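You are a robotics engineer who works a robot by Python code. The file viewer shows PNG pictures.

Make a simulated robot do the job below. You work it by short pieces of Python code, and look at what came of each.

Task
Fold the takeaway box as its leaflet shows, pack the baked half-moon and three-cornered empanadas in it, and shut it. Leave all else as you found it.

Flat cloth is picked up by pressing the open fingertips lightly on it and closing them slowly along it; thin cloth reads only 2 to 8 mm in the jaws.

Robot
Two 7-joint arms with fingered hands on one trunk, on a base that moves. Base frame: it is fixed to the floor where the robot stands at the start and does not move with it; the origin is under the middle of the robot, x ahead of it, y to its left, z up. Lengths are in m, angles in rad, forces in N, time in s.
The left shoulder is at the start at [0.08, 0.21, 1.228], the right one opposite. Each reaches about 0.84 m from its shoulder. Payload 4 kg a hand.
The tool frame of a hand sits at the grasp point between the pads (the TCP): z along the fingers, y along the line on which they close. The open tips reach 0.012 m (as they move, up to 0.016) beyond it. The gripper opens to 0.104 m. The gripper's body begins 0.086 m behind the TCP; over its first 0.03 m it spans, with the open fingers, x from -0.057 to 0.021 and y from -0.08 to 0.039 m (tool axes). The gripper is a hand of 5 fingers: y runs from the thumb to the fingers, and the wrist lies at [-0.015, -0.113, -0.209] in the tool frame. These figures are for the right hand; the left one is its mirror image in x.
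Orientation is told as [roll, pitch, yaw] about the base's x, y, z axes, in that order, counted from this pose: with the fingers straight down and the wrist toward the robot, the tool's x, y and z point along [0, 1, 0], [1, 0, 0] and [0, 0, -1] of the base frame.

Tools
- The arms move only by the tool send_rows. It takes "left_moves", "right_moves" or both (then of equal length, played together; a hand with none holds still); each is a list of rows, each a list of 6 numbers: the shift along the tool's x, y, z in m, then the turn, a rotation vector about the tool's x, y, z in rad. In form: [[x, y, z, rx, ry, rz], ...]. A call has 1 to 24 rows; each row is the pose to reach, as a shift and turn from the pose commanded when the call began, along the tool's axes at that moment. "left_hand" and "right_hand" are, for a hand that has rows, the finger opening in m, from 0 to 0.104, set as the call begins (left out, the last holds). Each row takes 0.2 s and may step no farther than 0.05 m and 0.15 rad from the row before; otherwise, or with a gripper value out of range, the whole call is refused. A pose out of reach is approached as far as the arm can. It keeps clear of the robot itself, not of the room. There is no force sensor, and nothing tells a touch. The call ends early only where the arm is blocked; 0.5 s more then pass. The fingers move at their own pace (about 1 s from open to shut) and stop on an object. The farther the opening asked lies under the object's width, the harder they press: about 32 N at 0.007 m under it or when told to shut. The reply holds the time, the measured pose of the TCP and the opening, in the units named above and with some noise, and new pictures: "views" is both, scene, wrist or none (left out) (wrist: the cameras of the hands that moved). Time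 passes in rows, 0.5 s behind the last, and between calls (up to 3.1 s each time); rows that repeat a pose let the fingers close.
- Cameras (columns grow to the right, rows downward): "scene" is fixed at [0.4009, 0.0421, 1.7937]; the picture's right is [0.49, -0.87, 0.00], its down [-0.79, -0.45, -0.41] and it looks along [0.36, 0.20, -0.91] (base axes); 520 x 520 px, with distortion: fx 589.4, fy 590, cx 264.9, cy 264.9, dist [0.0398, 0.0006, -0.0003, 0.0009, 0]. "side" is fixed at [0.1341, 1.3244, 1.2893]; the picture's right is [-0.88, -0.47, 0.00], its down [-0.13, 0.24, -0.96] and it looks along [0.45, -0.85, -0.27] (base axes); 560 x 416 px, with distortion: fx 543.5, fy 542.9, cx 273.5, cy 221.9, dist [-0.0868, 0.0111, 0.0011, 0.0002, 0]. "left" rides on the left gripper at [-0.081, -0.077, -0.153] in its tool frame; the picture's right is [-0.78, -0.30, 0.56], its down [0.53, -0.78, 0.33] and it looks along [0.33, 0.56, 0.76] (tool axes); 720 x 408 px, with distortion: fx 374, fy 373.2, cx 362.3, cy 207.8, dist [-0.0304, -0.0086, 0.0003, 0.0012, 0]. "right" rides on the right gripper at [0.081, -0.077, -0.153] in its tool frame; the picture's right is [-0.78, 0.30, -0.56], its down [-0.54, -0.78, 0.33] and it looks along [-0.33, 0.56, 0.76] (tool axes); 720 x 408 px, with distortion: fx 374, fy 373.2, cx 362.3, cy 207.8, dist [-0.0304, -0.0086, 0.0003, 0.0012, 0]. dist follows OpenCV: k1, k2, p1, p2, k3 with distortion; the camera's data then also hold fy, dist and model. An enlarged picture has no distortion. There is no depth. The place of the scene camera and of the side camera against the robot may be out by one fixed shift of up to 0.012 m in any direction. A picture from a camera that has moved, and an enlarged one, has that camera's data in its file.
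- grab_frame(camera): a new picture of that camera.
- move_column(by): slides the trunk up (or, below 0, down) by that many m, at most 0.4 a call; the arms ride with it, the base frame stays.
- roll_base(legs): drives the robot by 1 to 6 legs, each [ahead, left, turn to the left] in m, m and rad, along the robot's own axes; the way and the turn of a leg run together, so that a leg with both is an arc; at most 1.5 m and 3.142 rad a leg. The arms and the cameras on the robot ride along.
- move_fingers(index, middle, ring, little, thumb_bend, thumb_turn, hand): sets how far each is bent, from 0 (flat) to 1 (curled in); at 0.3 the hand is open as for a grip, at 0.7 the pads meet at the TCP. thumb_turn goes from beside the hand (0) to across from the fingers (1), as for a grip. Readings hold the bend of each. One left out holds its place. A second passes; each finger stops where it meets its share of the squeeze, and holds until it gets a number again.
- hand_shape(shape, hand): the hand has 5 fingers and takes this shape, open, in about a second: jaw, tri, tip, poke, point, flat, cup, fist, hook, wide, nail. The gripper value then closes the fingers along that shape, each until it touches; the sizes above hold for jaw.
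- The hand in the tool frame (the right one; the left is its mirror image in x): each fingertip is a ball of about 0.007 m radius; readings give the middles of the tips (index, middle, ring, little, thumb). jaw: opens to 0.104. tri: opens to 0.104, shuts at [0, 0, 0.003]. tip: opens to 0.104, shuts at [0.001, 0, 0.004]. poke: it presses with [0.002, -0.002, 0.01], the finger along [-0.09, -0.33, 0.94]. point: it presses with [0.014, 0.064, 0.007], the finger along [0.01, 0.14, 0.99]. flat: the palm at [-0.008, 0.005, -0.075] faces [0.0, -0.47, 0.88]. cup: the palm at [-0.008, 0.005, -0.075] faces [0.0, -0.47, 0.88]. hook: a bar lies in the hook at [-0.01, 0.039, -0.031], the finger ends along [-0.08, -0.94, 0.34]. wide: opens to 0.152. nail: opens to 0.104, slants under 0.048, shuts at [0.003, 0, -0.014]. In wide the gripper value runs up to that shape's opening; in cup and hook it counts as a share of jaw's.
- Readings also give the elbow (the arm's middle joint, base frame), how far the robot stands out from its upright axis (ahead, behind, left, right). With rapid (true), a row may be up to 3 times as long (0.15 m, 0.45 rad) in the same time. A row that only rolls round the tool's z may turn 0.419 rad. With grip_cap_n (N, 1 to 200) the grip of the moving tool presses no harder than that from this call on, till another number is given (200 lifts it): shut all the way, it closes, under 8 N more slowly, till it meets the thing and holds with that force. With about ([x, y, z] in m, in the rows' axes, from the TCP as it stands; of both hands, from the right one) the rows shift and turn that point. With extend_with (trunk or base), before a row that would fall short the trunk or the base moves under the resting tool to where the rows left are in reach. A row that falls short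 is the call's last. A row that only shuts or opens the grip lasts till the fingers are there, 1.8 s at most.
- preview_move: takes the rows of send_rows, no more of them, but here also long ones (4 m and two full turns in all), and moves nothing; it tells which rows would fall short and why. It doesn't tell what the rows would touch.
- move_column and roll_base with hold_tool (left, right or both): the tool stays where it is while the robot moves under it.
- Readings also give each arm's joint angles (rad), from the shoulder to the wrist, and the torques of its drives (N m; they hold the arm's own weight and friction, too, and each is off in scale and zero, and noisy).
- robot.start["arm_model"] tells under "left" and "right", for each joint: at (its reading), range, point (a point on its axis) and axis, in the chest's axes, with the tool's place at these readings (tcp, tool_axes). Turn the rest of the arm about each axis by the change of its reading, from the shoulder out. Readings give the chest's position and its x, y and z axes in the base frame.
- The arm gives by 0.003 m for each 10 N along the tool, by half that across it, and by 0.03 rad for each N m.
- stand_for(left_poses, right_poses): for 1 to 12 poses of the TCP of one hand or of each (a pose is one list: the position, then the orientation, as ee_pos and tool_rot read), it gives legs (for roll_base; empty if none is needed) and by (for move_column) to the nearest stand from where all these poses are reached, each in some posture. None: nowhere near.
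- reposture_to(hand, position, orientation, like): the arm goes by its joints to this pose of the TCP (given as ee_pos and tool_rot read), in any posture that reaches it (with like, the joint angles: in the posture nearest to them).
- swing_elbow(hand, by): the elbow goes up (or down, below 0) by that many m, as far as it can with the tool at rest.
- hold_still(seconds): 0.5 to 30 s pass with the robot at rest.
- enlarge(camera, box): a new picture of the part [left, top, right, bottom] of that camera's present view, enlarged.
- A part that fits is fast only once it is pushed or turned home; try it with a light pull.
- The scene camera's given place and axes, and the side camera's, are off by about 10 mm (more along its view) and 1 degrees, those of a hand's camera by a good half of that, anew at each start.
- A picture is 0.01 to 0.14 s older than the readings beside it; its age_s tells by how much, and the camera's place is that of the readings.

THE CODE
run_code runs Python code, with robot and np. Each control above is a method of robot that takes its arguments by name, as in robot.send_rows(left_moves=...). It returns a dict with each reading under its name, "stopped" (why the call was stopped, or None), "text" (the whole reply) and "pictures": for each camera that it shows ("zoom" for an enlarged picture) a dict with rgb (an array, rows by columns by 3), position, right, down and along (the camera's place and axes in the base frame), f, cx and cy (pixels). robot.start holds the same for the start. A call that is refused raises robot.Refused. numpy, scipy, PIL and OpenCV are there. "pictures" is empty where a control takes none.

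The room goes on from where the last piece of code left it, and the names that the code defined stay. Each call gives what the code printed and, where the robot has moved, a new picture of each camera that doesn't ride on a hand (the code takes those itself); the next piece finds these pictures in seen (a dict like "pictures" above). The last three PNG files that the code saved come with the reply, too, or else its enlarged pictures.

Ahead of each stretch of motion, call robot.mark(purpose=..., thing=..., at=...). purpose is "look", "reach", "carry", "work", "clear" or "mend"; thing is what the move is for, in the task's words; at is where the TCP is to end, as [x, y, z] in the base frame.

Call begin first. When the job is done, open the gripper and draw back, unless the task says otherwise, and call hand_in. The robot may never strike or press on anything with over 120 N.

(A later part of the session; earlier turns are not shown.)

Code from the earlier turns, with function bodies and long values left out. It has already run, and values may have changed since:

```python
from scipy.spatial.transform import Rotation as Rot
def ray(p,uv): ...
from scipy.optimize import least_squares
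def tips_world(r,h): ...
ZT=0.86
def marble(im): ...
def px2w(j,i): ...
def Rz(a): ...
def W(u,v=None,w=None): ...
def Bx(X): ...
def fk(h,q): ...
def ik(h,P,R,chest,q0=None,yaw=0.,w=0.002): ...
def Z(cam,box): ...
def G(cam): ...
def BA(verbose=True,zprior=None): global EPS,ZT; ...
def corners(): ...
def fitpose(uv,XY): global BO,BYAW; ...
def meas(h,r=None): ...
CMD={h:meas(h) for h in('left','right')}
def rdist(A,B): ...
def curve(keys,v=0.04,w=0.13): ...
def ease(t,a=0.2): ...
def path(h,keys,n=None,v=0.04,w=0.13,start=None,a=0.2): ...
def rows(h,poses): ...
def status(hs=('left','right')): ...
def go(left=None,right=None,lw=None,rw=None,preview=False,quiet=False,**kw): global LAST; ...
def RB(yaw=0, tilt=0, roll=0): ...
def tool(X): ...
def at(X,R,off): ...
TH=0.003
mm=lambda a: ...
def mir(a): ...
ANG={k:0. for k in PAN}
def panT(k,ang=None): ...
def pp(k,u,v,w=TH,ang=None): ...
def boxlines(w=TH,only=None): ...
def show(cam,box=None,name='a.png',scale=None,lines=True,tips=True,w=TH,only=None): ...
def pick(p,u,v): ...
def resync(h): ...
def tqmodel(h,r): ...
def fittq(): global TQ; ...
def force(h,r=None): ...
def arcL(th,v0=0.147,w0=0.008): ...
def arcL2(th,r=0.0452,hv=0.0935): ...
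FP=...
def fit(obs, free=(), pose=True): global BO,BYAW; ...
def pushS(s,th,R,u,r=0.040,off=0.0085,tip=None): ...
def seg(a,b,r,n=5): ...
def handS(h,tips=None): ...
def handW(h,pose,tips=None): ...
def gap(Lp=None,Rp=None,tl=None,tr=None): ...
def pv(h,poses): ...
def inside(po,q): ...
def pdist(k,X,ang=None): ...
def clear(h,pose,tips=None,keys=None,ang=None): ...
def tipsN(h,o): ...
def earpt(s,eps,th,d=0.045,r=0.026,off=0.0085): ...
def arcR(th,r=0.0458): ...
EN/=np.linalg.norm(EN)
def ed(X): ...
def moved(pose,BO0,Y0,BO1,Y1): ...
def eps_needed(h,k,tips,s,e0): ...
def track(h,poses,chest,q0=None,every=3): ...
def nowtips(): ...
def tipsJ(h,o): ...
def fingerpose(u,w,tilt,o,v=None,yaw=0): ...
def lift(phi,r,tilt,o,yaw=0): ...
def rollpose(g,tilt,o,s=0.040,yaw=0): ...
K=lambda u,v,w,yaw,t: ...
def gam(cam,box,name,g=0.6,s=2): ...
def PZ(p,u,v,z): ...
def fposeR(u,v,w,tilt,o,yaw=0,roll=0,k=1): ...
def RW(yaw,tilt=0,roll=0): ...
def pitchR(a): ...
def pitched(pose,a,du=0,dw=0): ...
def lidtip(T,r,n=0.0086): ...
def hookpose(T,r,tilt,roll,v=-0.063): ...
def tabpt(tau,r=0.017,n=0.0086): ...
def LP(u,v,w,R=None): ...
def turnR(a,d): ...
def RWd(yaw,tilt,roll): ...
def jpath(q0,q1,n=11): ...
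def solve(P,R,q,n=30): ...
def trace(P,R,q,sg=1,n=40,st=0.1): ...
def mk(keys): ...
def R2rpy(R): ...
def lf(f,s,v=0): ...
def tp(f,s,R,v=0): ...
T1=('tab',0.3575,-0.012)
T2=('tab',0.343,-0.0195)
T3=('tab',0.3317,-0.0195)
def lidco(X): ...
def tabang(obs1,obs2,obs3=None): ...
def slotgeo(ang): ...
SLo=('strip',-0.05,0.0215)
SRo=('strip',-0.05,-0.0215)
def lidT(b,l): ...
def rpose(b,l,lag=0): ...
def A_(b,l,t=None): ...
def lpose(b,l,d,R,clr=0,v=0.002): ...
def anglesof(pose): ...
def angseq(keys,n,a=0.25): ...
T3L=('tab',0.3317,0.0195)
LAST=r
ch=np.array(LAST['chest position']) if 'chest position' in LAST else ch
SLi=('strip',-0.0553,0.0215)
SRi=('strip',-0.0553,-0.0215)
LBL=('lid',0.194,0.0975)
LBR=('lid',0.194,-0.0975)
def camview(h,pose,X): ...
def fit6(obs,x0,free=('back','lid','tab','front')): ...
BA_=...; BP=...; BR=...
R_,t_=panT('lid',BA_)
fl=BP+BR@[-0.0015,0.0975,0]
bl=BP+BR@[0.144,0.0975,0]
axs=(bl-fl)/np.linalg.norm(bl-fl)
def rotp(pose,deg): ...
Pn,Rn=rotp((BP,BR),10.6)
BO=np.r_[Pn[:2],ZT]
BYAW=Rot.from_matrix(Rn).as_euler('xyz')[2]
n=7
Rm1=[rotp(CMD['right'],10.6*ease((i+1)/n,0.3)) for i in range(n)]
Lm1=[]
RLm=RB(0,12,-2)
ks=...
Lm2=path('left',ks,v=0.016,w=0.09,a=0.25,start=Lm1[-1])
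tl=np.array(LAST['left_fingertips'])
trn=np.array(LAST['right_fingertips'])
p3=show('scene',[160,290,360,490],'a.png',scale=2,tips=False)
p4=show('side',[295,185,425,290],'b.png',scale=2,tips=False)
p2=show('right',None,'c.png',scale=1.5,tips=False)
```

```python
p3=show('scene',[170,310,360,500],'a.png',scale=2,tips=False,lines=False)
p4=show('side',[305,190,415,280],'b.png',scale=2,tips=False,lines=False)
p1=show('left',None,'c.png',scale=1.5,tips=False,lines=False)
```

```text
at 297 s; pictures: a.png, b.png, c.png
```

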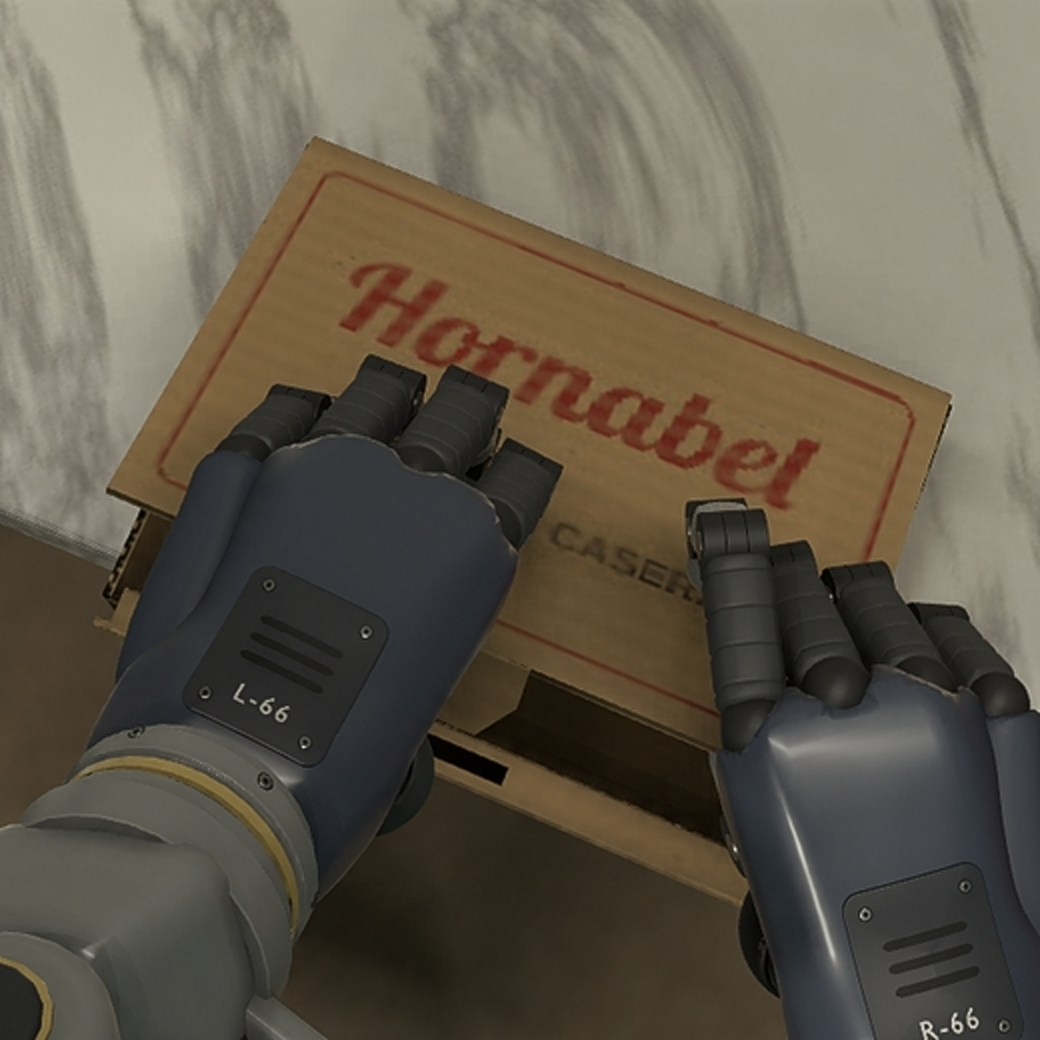

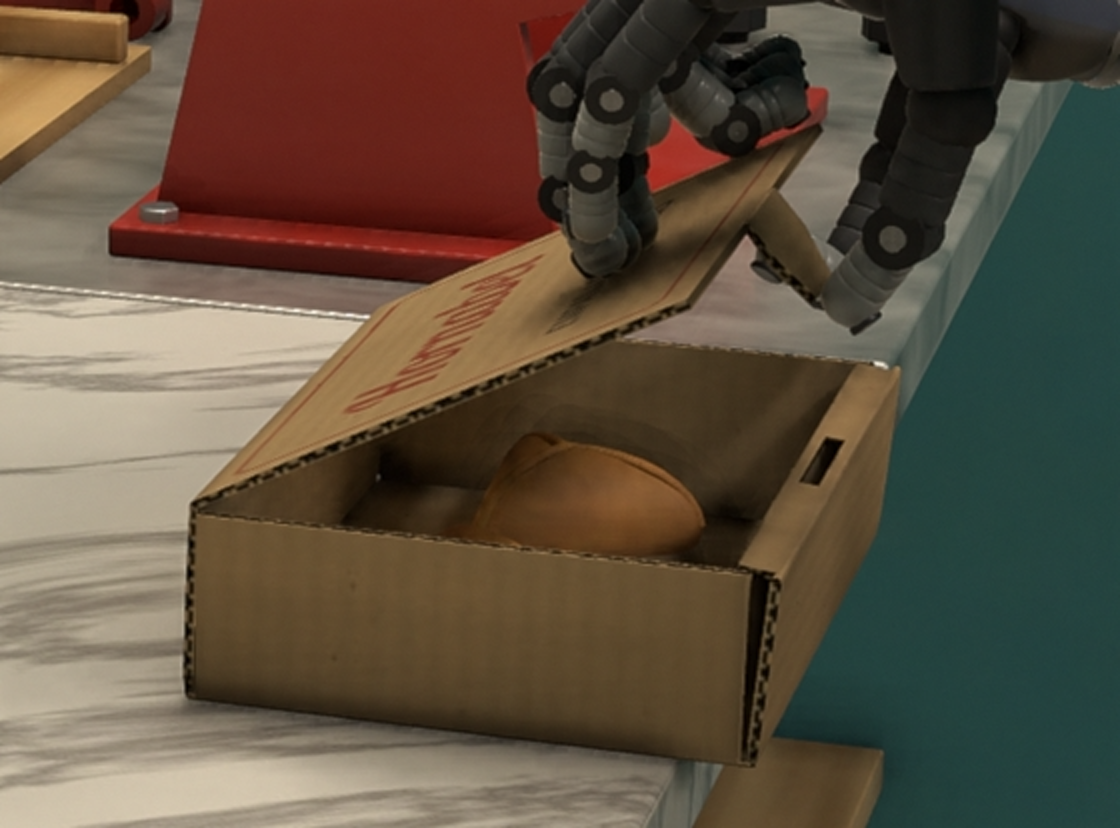

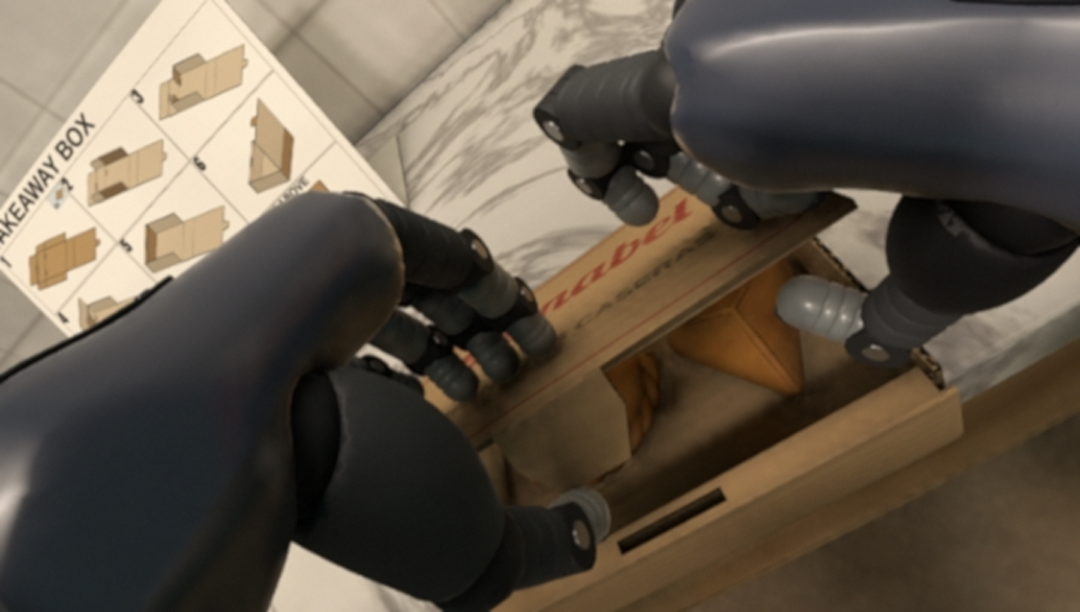

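```python
BP,BR,BA_=fit6([(p3,{LBL:(316,136,0),LBR:(952,395,0),'lidL':(106,489,0),T3:(529,670,0),SRi:(509,768,0),SRo:(502,785,0),'frontL':(94,623,0)}),
 (p4,{LBL:(190,503,0),('back',0.1425,0.0975):(186,697,0),('front',0,0.0975):(757,766,0),'frontL':(781,579,0),'frontR':(902,369,0),SLi:(799,482,0),SLo:(820,485,0),SRi:(825,438,0),SRo:(845,441,0),'lidL':(690,303,0),'lidR':(821,124,0)}),
 (p1,{SLo:(622,554,0),SLi:(617,543,0),SRo:(726,498,0),SRi:(720,487,0),T1:(632,456,0),T3:(602,366,0),T2:(626,405,0)})],np.r_[BO,0,0,BYAW])
BO=np.r_[BP[:2],ZT]; BYAW=Rot.from_matrix(BR).as_euler('xyz')[2]; ANG.update(BA_)
for nm_,c in dict(fl=(-0.0015,0.0975,0),fr=(-0.0015,-0.0975,0),bl=(0.144,0.0975,0),br=(0.144,-0.0975,0)).items():
    X=BP+BR@c; print(nm_,X.round(4),'above',round((X[2]-ZT)*1e3,1),'edge',round(ed(X)*1e3))
def inlid(X,k='lid'):
    R_,t_=panT(k); return ((Bx(X)-t_)@R_*1e3).round(1)
for h in('left','right'): print(h,inlid(tips_world(LAST,h)).tolist(),'\n   box',(Bx(tips_world(LAST,h))*1e3).round(1).tolist(),np.degrees(R2rpy(Rz(-BYAW)@CMD[h][1])).round(1))
print('thumb in tab',inlid(tips_world(LAST,'left')[4],'tab'))
```

```text
pos [0.477  0.0934 0.8494] rpy [-0.  -0.   7.6] {'back': np.float64(89.7), 'lid': np.float64(63.2), 'tab': np.float64(69.1), 'front': np.float64(85.6)} res [0.4 0.5 0.5 1.6 0.9 1.4 0.5 1.  0.2 0.4 0.9 0.9 0.7 0.6 1.1 1.  0.8 1.4 1.5 2.6 1.2 2.2 0.5 0.5 1.7]
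fl [0.4627 0.1898 0.8494] above -0.2 edge -19
fr [ 0.4883 -0.0035  0.8494] above -0.2 edge -20
bl [0.6069 0.209  0.8494] above -0.2 edge 127
br [0.6326 0.0157 0.8494] above -0.2 edge 125
left [[299.5, 2.0, -8.4], [298.3, 18.6, -8.3], [299.4, 36.1, -10.5], [304.6, 50.7, -22.2], [346.9, 10.3, 30.0]] 
   box [[53.5, 2.0, 110.0], [54.5, 18.6, 109.3], [54.5, 36.1, 111.8], [55.2, 50.7, 124.6], [-6.2, 10.3, 97.4]] [ -2.  -12.   -2.2]
right [[300.2, -51.6, -24.8], [326.7, -87.2, -11.1], [324.7, -105.9, -14.9], [324.8, -118.1, -18.9], [312.9, -75.8, 26.7]] 
   box [[60.3, -51.6, 124.9], [30.5, -87.2, 124.8], [34.0, -105.9, 127.3], [35.8, -118.1, 130.9], [25.5, -75.8, 84.9]] [  5.8 -43.7  33.4]
thumb in tab [363.8  10.3  -2.5]
at 297 s; pictures: none, as the robot has not moved
```

```python
tl=np.array(LAST['left_fingertips']); trn=np.array(LAST['right_fingertips']); print(tl.round(4).tolist())
RLh=CMD['left'][1]; devL=meas('left')[0]-CMD['left'][0]
FO=(tl[0]+tl[1])/2; f0=inlid(meas('left')[0]+meas('left')[1]@FO); print(f0)
def lp2(l,d,R,clr=0.0013,b=90): return at(pp('lid',0.3317-d,f0[1]*1e-3,-0.007-clr,A_(b,l))-devL*[1,1,0],R,FO)
print('start mismatch',(lp2(63.2,0.0328,RLh,b=89.7)[0]-CMD['left'][0])*1e3)
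L2=[lp2(64.2,0.0329,RLh),lp2(65.5,0.033,RLh),lp2(66,0.0331,RLh)]; L2+=[L2[-1]]*3
n=7
for i in range(n):
    s=ease((i+1)/n,0.3); L2.append(lp2(66+s*11.3,0.0331+0.0012*s,RLh))
Pr0,Rr0=CMD['right']
for P_,R_ in [(W(0.040,-0.140,0.105),RB(52,40,3)),(W(0.050,-0.140,0.100),RB(58,33,3)),(W(0.045,-0.135,0.100),RB(48,35,5))]:
    p=(P_,R_); q,e,pts=ik('right',*p,ch,np.array(LAST['right_joint angles']))
    print(camview('right',p,W(0,0,0.055)),gap(L2[-1:],[p],tl=tl,tr=trn),min(clear('right',p,trn,['lid'],A_(90,l))['lid'] for l in(60,70,80,90)),q.round(2))
Rret=(W(0.050,-0.143,0.102),RB(56,34,3))
R2=[(Pr0+[0,0,0.001],Rr0),(Pr0+[0,0,0.003],Rr0)]; R2+=path('right',[(Pr0+Rz(BYAW)@[-0.002,-0.035,0.006],RB(38,42,5)),Rret],n=7,a=0.25,start=R2[-1])
lids=[64.2,65.5,66,66,66,66,66.5,68,70]
for p,l in zip(R2,lids):
    X,r_=handW('right',p,trn); d=pdist('lid',X,A_(90,l))-r_
    print(np.round(Bx(p[0])*1e3),clear('right',p,trn,['lid','sR','strip'],A_(90,l)),'thumb',round(float(d[34:45].min()*1e3),1),int(d.argmin()))
print(gap(L2,R2,tl=tl,tr=trn)); print([clear('left',p,tl,['tab'],A_(90,l,72))['tab'] for p,l in zip(L2[:3]+L2[-1:],[64.2,65.5,66,77.3])])
r=go(left=L2,right=R2,preview=True)
```

```text
[[-0.0059, 0.0298, 0.0034], [0.0107, 0.03, 0.0036], [0.0281, 0.0298, 0.0006], [0.0424, 0.0325, -0.0123], [-0.0001, -0.0315, 0.0035]]
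[298.9  10.3  -8.4]
start mismatch [-0.1058 -0.0966 -0.9222]
(array([158., 177.]), array([-116., -221.,  176.])) [106.] 31.6 [ 0.57  0.57 -0.16  1.19  1.42 -1.55 -1.33]
(array([178., 154.]), array([ -91., -229.,  190.])) [102.] 28.2 [ 0.55  0.7  -0.22  1.07  1.37 -1.61 -1.33]
(array([153., 168.]), array([-108., -205.,  186.])) [98.] 25.8 [ 0.56  0.57 -0.19  1.25  1.34 -1.5  -1.22]
[ 51. -59.  95.] {'lid': 7.4, 'sR': 16.9, 'strip': 14.0} thumb 13.2 58
[ 51. -59.  97.] {'lid': 8.6, 'sR': 18.8, 'strip': 16.0} thumb 8.6 38
[ 50. -67.  97.] {'lid': 6.9, 'sR': 17.9, 'strip': 17.0} thumb 6.9 38
[ 49. -89.  99.] {'lid': 9.2, 'sR': 26.5, 'strip': 29.3} thumb 9.2 38
[  49. -107.  100.] {'lid': 25.2, 'sR': 42.4, 'strip': 46.7} thumb 25.2 38
[  48. -123.  101.] {'lid': 31.2, 'sR': 56.5, 'strip': 63.1} thumb 41.9 48
[  49. -135.  102.] {'lid': 37.5, 'sR': 68.6, 'strip': 75.8} thumb 55.7 48
[  50. -142.  102.] {'lid': 42.7, 'sR': 75.9, 'strip': 83.8} thumb 60.6 48
[  50. -143.  102.] {'lid': 45.9, 'sR': 77.6, 'strip': 85.7} thumb 64.3 48
[ 33.  33.  41.  62.  77.  90.  99. 104. 104. 105. 105. 106. 106.]
[-1.0, -0.8, -0.7, 5.9]
13 rows: every row is in reach
left fingertips at the last pose, as now bent (base frame): [[0.52, 0.1, 0.936], [0.519, 0.117, 0.934], [0.516, 0.134, 0.938], [0.515, 0.149, 0.95], [0.46, 0.101, 0.923]]
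right fingertips at the last pose, as now bent (base frame): [[0.552, -0.027, 0.983], [0.542, -0.073, 0.991], [0.554, -0.086, 0.995], [0.562, -0.095, 1.0], [0.53, -0.071, 0.951]]
at 297 s; pictures: scene, side
```

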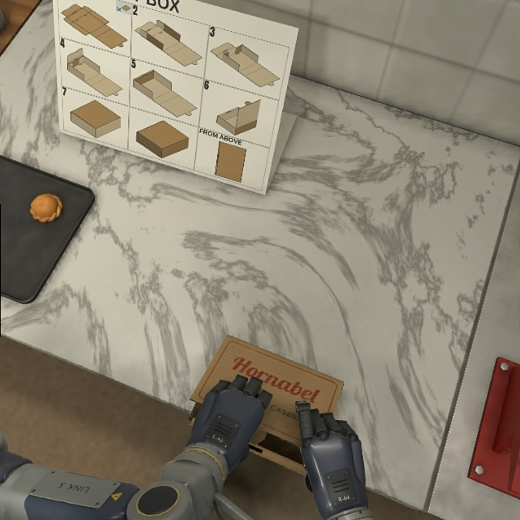

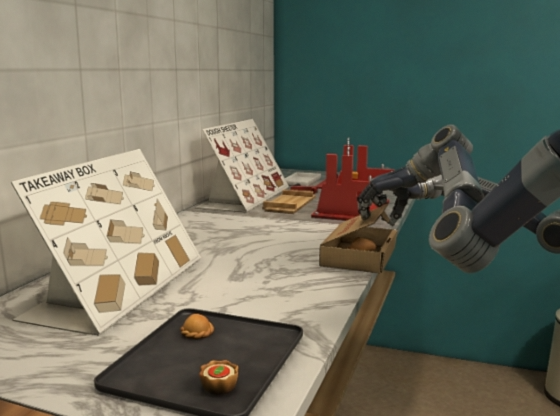

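```python
ps_=show('scene',None,'a.png',scale=2,tips=False,lines=False)
print('plate',PZ(ps_,938,952,0.862),PZ(ps_,994,714,0.862))
X,r_=handW('right',Rret,trn); i=X[:,1].argmin(); print('most right',X[i].round(3),r_[i]); print('parts with y<-0.15: max x',(X[:,0]+r_)[X[:,1]-r_<-0.15].max(),'min z',(X[:,2]-r_).min())
q,e,pts=ik('right',*Rret,ch,np.array(LAST['right_joint angles'])); print(pts.round(3))
```

```text
plate [ 0.6123 -0.2098  0.862 ] [ 0.8055 -0.1801  0.862 ]
most right [ 0.493 -0.25   1.06 ] 0.046
parts with y<-0.15: max x 0.5620741841653709 min z 0.9308104430947662
[[ 0.057 -0.045  1.298]
 [ 0.057 -0.045  1.228]
 [ 0.105 -0.075  1.158]
 [ 0.203 -0.141  0.982]
 [ 0.288 -0.17   1.021]
 [ 0.475 -0.242  1.061]
 [ 0.502 -0.181  1.038]]
at 297 s; pictures: a.png
```

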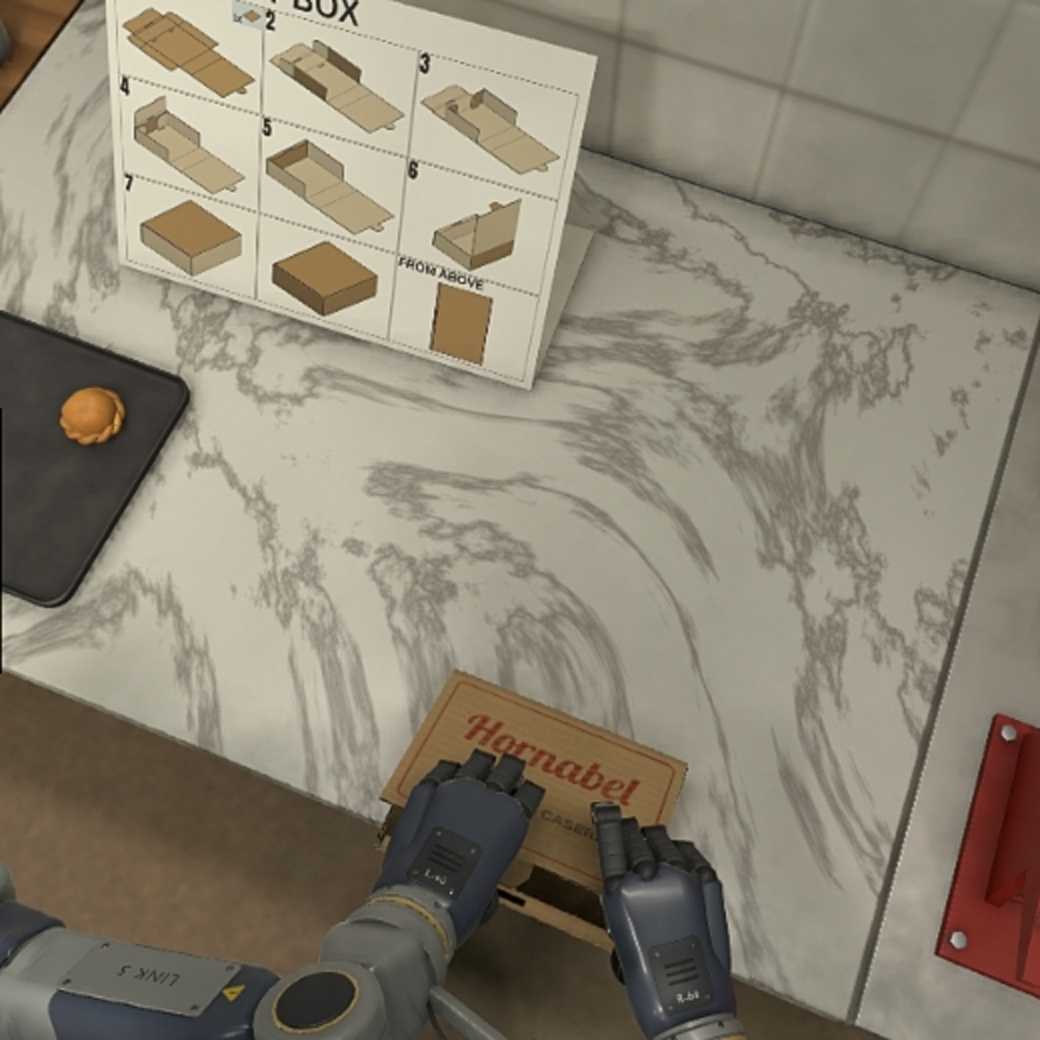

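```python
Rret=(W(0.040,-0.135,0.103),RB(50,38,4))
R2=[(Pr0+[0,0,0.001],Rr0),(Pr0+[0,0,0.002],Rr0)]; R2+=path('right',[(Pr0+Rz(BYAW)@[-0.004,-0.035,0.004],RB(37,42,5)),Rret],n=6,a=0.25,start=R2[-1])
robot.mark(purpose='clear',thing="the box's lid",at=[float(x) for x in Rret[0]])
r=go(left=L2[:3],right=R2)
ANG['lid']=66
print(force('left'),force('right'),LAST['left_fingertips'],LAST['right_joint angles'])
p2=show('right',[40,60,330,260],'a.png',scale=1.5,tips=False)
p4=show('side',[305,190,415,280],'b.png',scale=2,tips=False)
p1=show('left',[280,190,560,380],'c.png',scale=1.5,tips=False)
```

```text
left box [ 20.8   8.3 102. ] dev mm [-1.1  1.   0.3] rot [ 0.006  0.008 -0.001] w 0.047 tips(box) [[50.3, 1.1, 104.9], [-9.4, 9.3, 92.3]] tq [-0.44, 10.08, 2.85, 4.47, -0.92, 0.52, -0.01]
right box [  39.4 -134.9  106.4] dev mm [-0.6 -0.   3.4] rot [-0.003  0.003  0.006] w 0.0431 tips(box) [[47.9, -123.8, 135.7], [19.2, -160.1, 100.3]] tq [-0.3, 11.58, 1.18, 4.91, 1.45, 0.37, -0.08]
[-0.5  0.1 -0.3] [-0.9 -0.3  0.3] [[-0.0059, 0.0298, 0.0034], [0.0103, 0.0301, 0.0034], [0.0281, 0.0298, 0.0006], [0.0424, 0.0325, -0.0123], [-0.0001, -0.0315, 0.0035]] [0.553, 0.56, -0.147, 1.25, 1.374, -1.543, -1.265]
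at 299 s; pictures: scene, side, a.png, b.png, c.png
```

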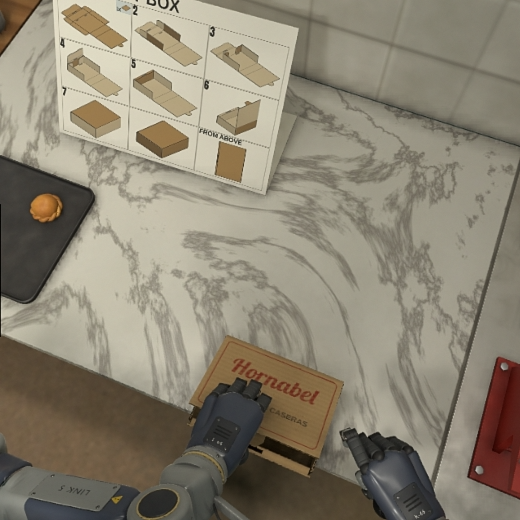

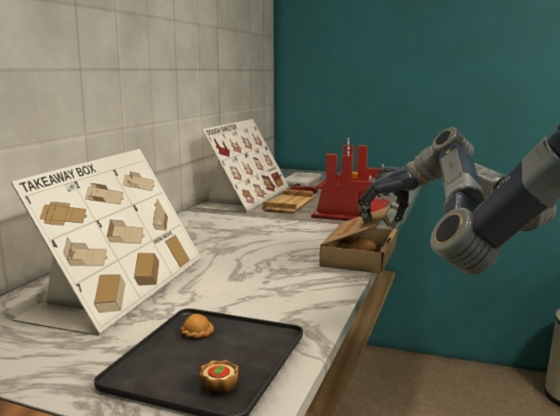

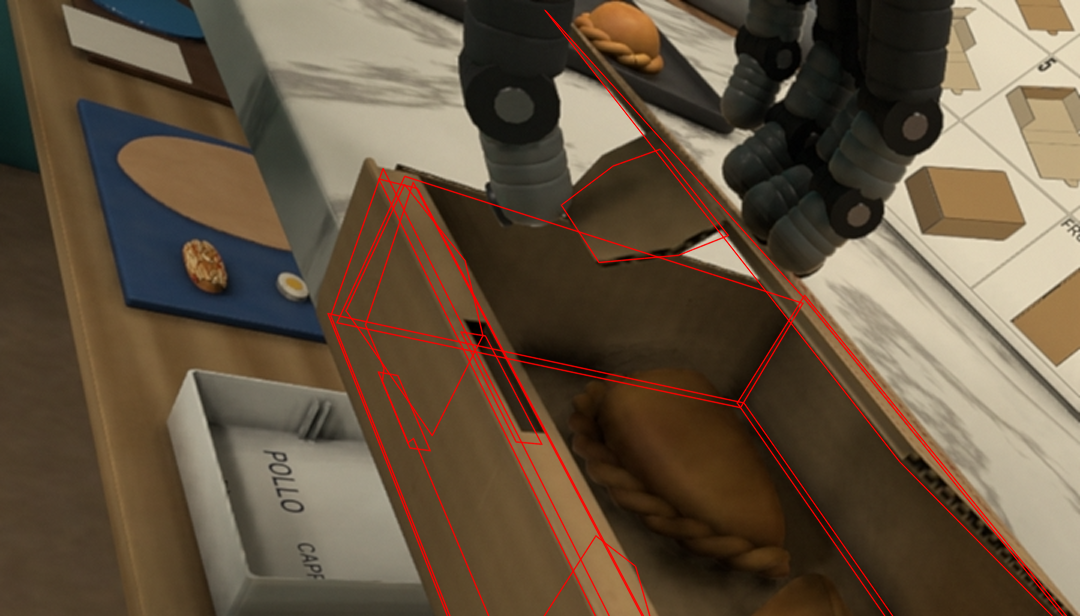

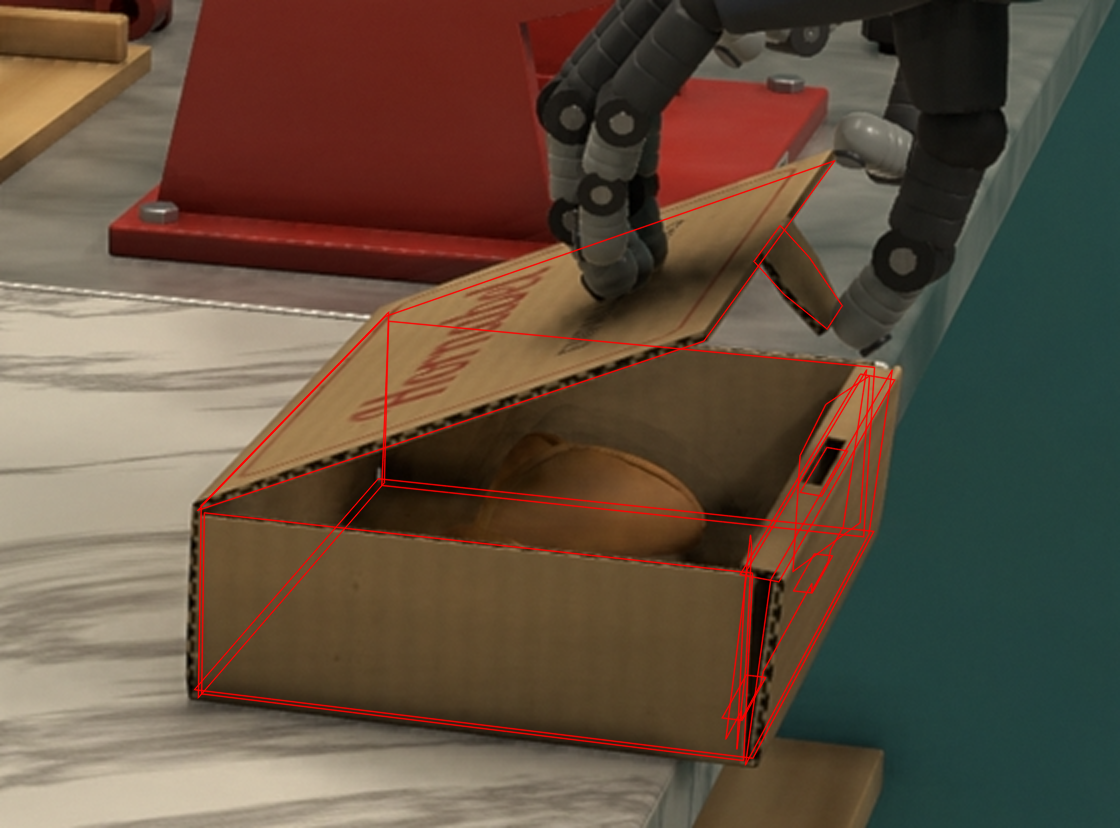

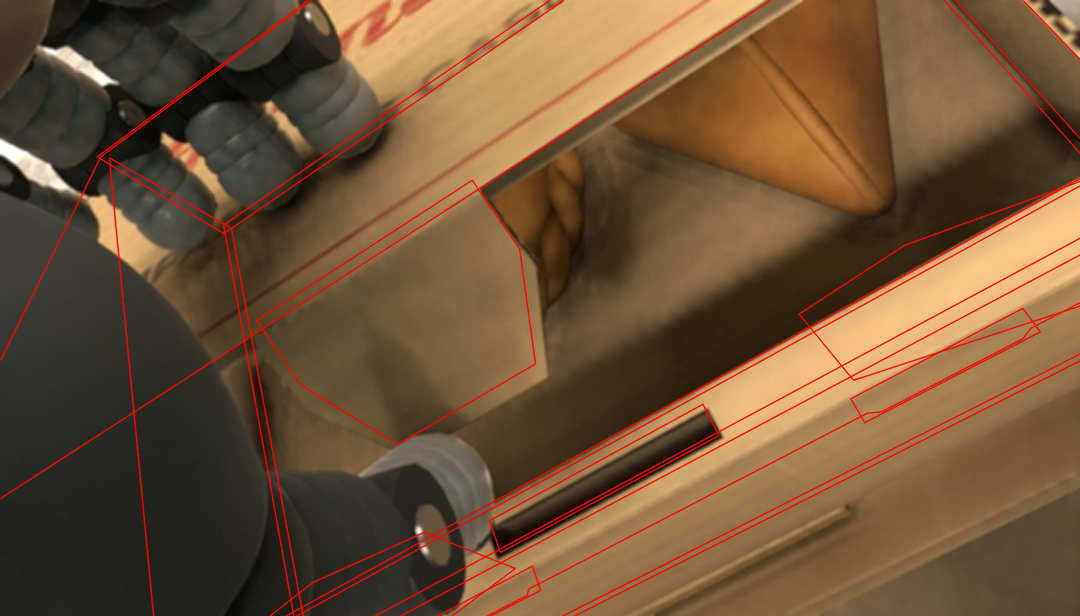

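```python
robot.mark(purpose='work',thing="the box's lid",at=[float(x) for x in L2[-1][0]])
r=go(left=L2[6:])
ANG['lid']=77.3; ANG['tab']=71
print(force('left'),LAST['left_fingertips'],LAST['left_joint angles'])
p2=show('right',[110,110,290,230],'a.png',scale=1.5,tips=False,lines=False)
p4=show('side',[350,210,410,255],'b.png',scale=2,tips=False,lines=False)
p1=show('left',[320,220,520,350],'c.png',scale=1.5,tips=False,lines=False)
```

```text
left box [14.4  7.2 82.8] dev mm [-0.2  0.1  0.3] rot [ 0.007  0.008 -0.001] w 0.0463 tips(box) [[43.9, -0.0, 85.7], [-15.8, 8.2, 73.1]] tq [-0.45, 9.31, 2.72, 4.25, -1.08, 0.33, 0.01]
right box [  39.8 -135.   106.2] dev mm [-0.2 -0.   3.2] rot [0.    0.001 0.001] w 0.0431 tips(box) [[48.3, -124.0, 135.6], [19.5, -160.1, 100.0]] tq [-0.13, 11.27, 0.81, 5.12, 1.35, 0.27, -0.06]
[-0.6 -0.3  0.4] [[-0.0059, 0.0298, 0.0034], [0.0117, 0.0292, 0.0046], [0.0281, 0.0298, 0.0006], [0.0424, 0.0325, -0.0123], [-0.0001, -0.0315, 0.0035]] [-0.096, 0.733, -1.016, 1.559, -0.155, -1.597, 1.161]
at 301 s; pictures: scene, side, a.png, b.png, c.png
```

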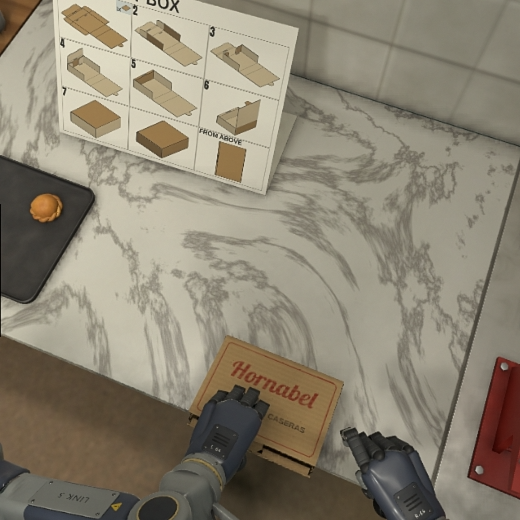

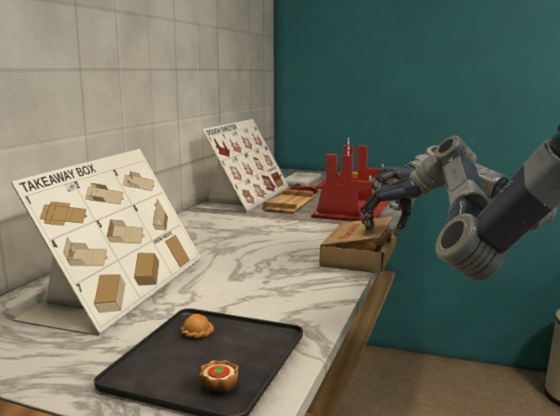

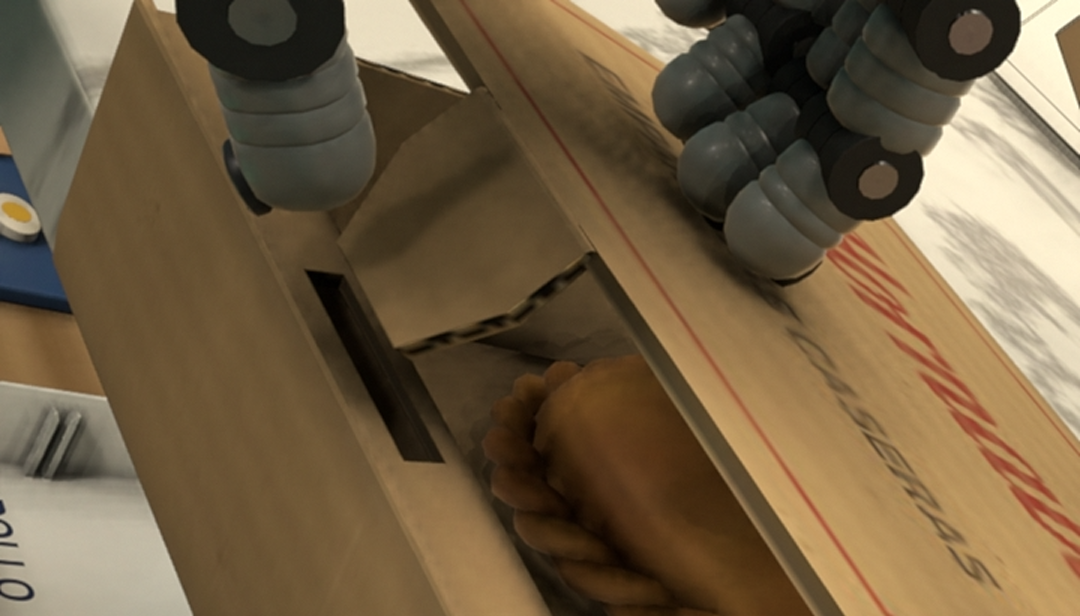

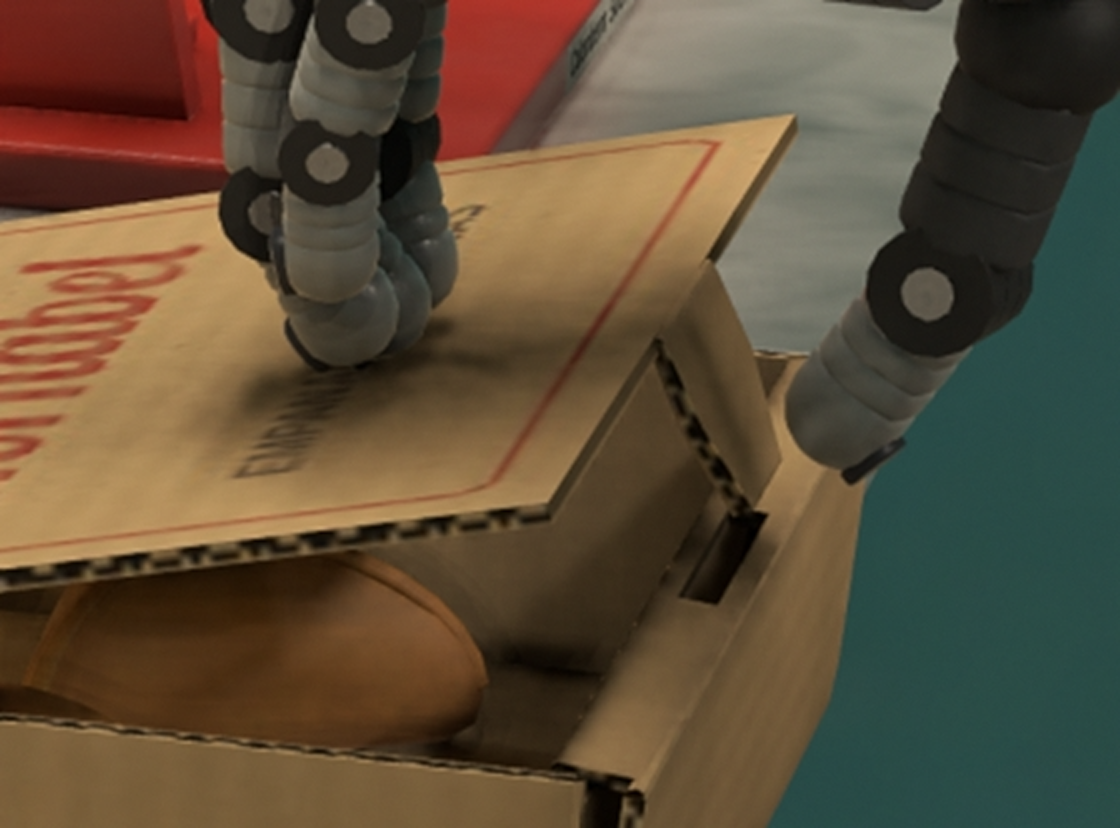

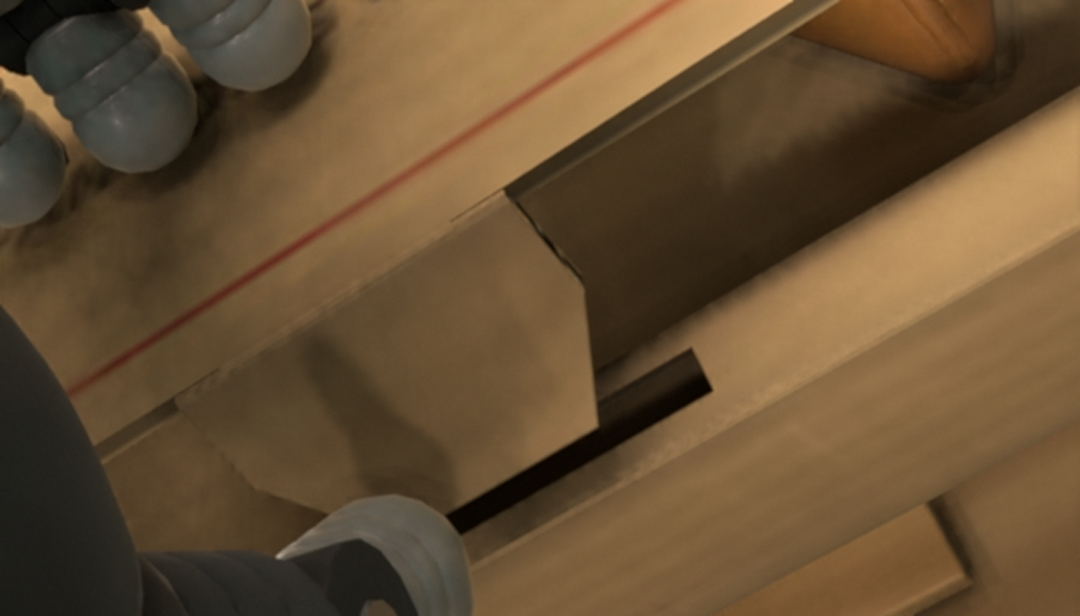

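```python
def relm(views):
    # views: (pic,{slot corners},uv of the point); each camera is shifted so that its slot corners match the model
    obs=[]
    for p,sl,uv in views:
        d=[]
        for k,w in sl.items():
            o,v=ray(*pick(p,*w)); X=pp(*k,0); e=X-o; d.append(e-v*(e@v))
        o,v=ray(*pick(p,*uv)); obs.append((o+np.mean(d,0),v))
    A=sum(np.eye(3)-np.outer(v,v) for o,v in obs); b=sum((np.eye(3)-np.outer(v,v))@o for o,v in obs); X=np.linalg.solve(A,b)
    return (Bx(X)*1e3).round(1),[round(float(np.linalg.norm((np.eye(3)-np.outer(v,v))@(X-o))*1e3),1) for o,v in obs]
s2={SLo:(304,269),SLi:(343,274),SRo:(404,461),SRi:(445,463)}; s4={SLi:(679,597),SLo:(719,603),SRo:(768,513)}; s1={SRi:(692,347),SRo:(714,391)}
print('slot',[np.round(Bx(pp(*k,0))*1e3,1).tolist() for k in(SLo,SLi)])
print('tip R outer',relm([(p2,s2,(395,348)),(p4,s4,(781,461)),(p1,s1,(598,427))]))
print('tip L outer',relm([(p2,s2,(337,243)),(p4,s4,(752,507))]))
print('root R',relm([(p2,s2,(586,252)),(p4,s4,(711,261)),(p1,s1,(505,192))]))
print('thumb',relm([(p2,s2,(307,142)),(p4,s4,(838,417)),(p1,s1,(388,578))]))
print('model root',Bx(pp('tab',0.3317,-0.0195,0))*1e3,'tip',Bx(pp('tab',0.3575,-0.012,0))*1e3)
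```

```text
slot [[-2.4, 21.5, 51.5], [2.9, 21.5, 51.9]]
tip R outer (array([ -4.7, -11.8,  61.5]), [0.1, 0.1, 0.2])
tip L outer (array([-4.8, 11.6, 61.8]), [0.2, 0.2])
root R (array([  7. , -19.9,  85.4]), [0.5, 0.1, 0.4])
thumb (array([-14.7,   9.2,  74.8]), [0.8, 0.5, 0.6])
model root [  7.384  -19.5     84.8626] tip [ -6.3029 -12.      62.9924]
at 301 s; pictures: none, as the robot has not moved
```

```python
robot.mark(purpose='work',thing="the lid's tab",at=[float(x) for x in CMD['left'][0]])
r=robot.move_fingers(thumb_bend=0.605,hand='left'); LAST=r
status(('left',)); print(force('left'),LAST['left_fingertips'],LAST['left_bend'])
p2=show('right',[110,110,290,230],'a.png',scale=1.5,tips=False,lines=False)
p4=show('side',[350,210,410,255],'b.png',scale=2,tips=False,lines=False)
p1=show('left',[320,220,520,350],'c.png',scale=1.5,tips=False,lines=False)
```

```text
left box [13.1  7.8 83.5] dev mm [-1.5  0.5  1. ] rot [ 0.007  0.008 -0.001] w 0.0367 tips(box) [[42.7, 0.6, 86.4], [-7.5, 7.3, 75.2]] tq [-0.17, 9.5, 2.87, 4.32, -1.04, 0.26, -0.03]
[-0.5 -0.8  0.2] [[-0.0059, 0.0298, 0.0034], [0.0117, 0.0292, 0.0046], [0.0281, 0.0298, 0.0006], [0.0424, 0.0325, -0.0123], [-0.0012, -0.0218, 0.0041]] [0.53, 0.53, 0.53, 0.53, 0.6, 1.0]
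at 302 s; pictures: scene, side, a.png, b.png, c.png
```

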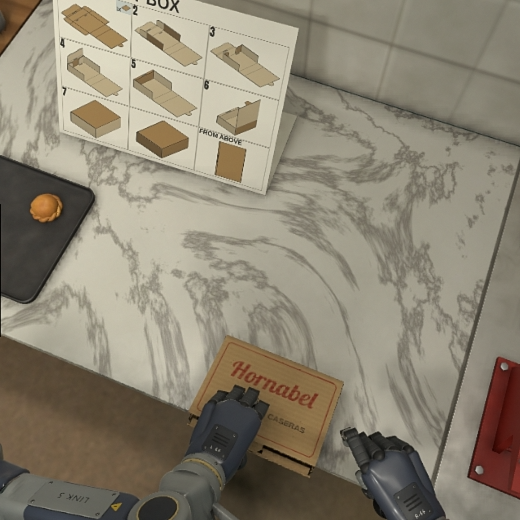

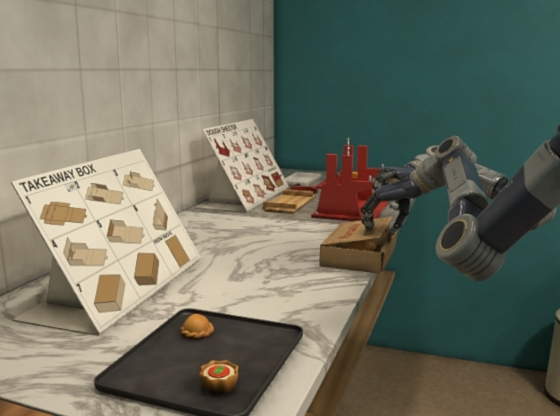

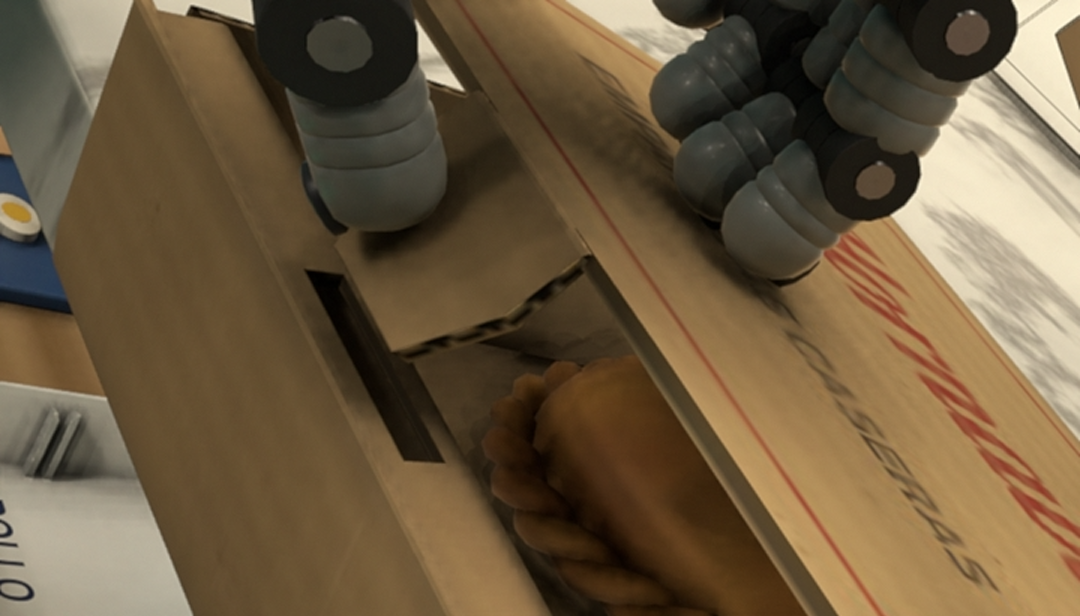

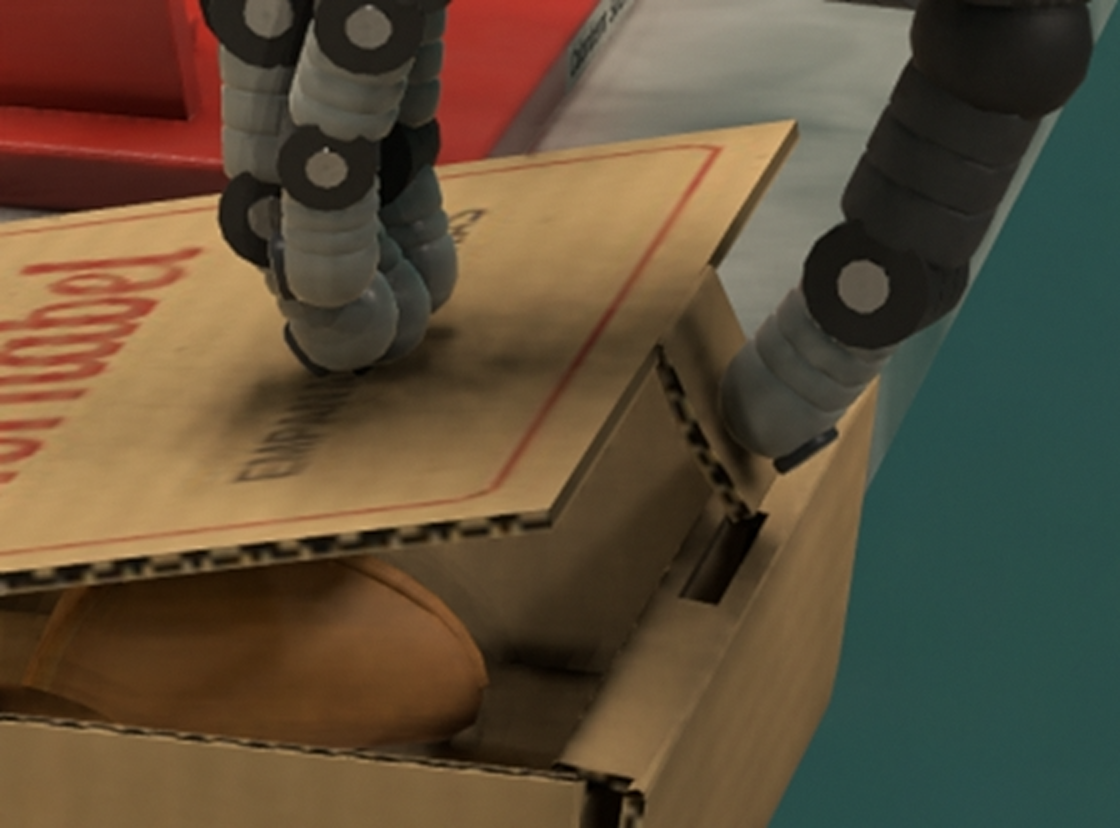

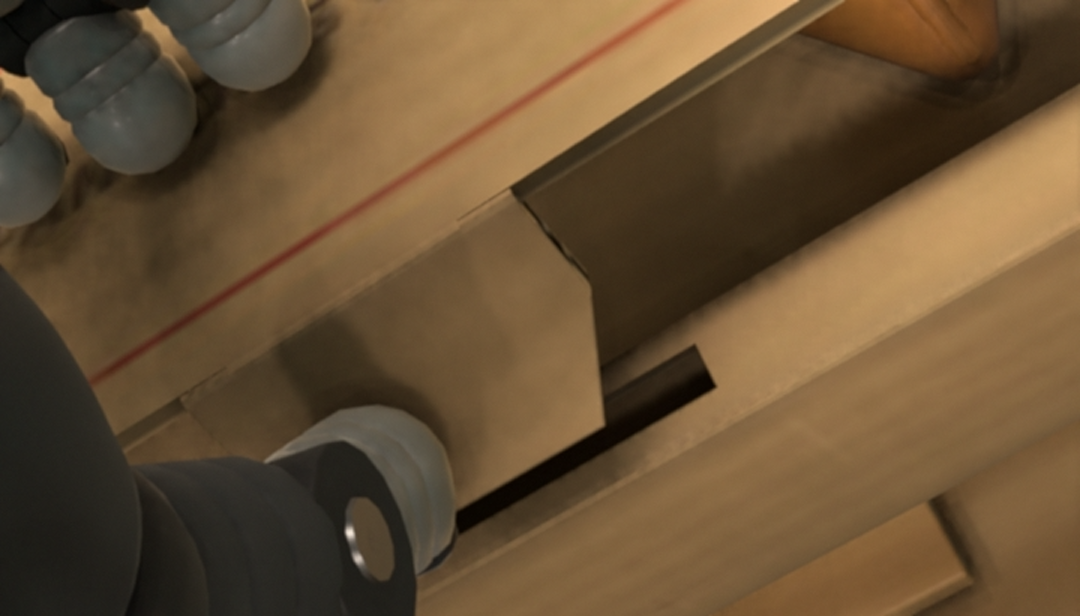

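```python
def hmove(du,dw,dt,base=None):
    P,R=base or CMD['left']; Fp=P+R@FO; Q=Rot.from_rotvec(Rz(BYAW)@np.array([0,-np.radians(dt),0])).as_matrix()
    return at(Fp+Rz(BYAW)@np.array([du,0,dw])*1e-3,Q@R,FO)
g1_=hmove(-0.6,-3.6,4.5); TT_=np.array(LAST['left_fingertips'][4])
print('thumb moves',(Bx(g1_[0]+g1_[1]@TT_)-Bx(CMD['left'][0]+CMD['left'][1]@TT_))*1e3)
robot.mark(purpose='work',thing="the lid's tab",at=[float(x) for x in g1_[0]])
r=go(left=path('left',[g1_],n=4,a=0.3))
print(force('left'),LAST['left_fingertips'],LAST['left_bend'])
def three():
    global p1,p2,p4
    p2=show('right',[110,110,290,230],'a.png',scale=1.5,tips=False,lines=False)
    p4=show('side',[350,210,410,255],'b.png',scale=2,tips=False,lines=False)
    p1=show('left',[320,220,520,350],'c.png',scale=1.5,tips=False,lines=False)
three()
```

```text
thumb moves [ 0.4356  0.     -7.5334]
left box [13.   8.2 76.8] dev mm [-1.4  0.9  0.2] rot [ 0.002  0.007 -0.   ] w 0.0362 tips(box) [[42.2, 1.0, 82.0], [-6.1, 8.2, 68.0]] tq [-0.45, 8.89, 2.65, 4.48, -1.03, 0.47, 0.01]
right box [  39.9 -134.8  106.2] dev mm [-0.1  0.2  3.2] rot [0.    0.001 0.001] w 0.0431 tips(box) [[48.4, -123.8, 135.6], [19.6, -159.9, 100.0]] tq [0.03, 11.31, 1.1, 5.34, 1.37, 0.28, -0.01]
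[-0.8  0.3  0.6] [[-0.0059, 0.0298, 0.0034], [0.0124, 0.0289, 0.0033], [0.0281, 0.0298, 0.0006], [0.0424, 0.0325, -0.0123], [-0.0007, -0.0208, 0.0032]] [0.53, 0.53, 0.53, 0.53, 0.59, 1.0]
at 303 s; pictures: scene, side, a.png, b.png, c.png
```

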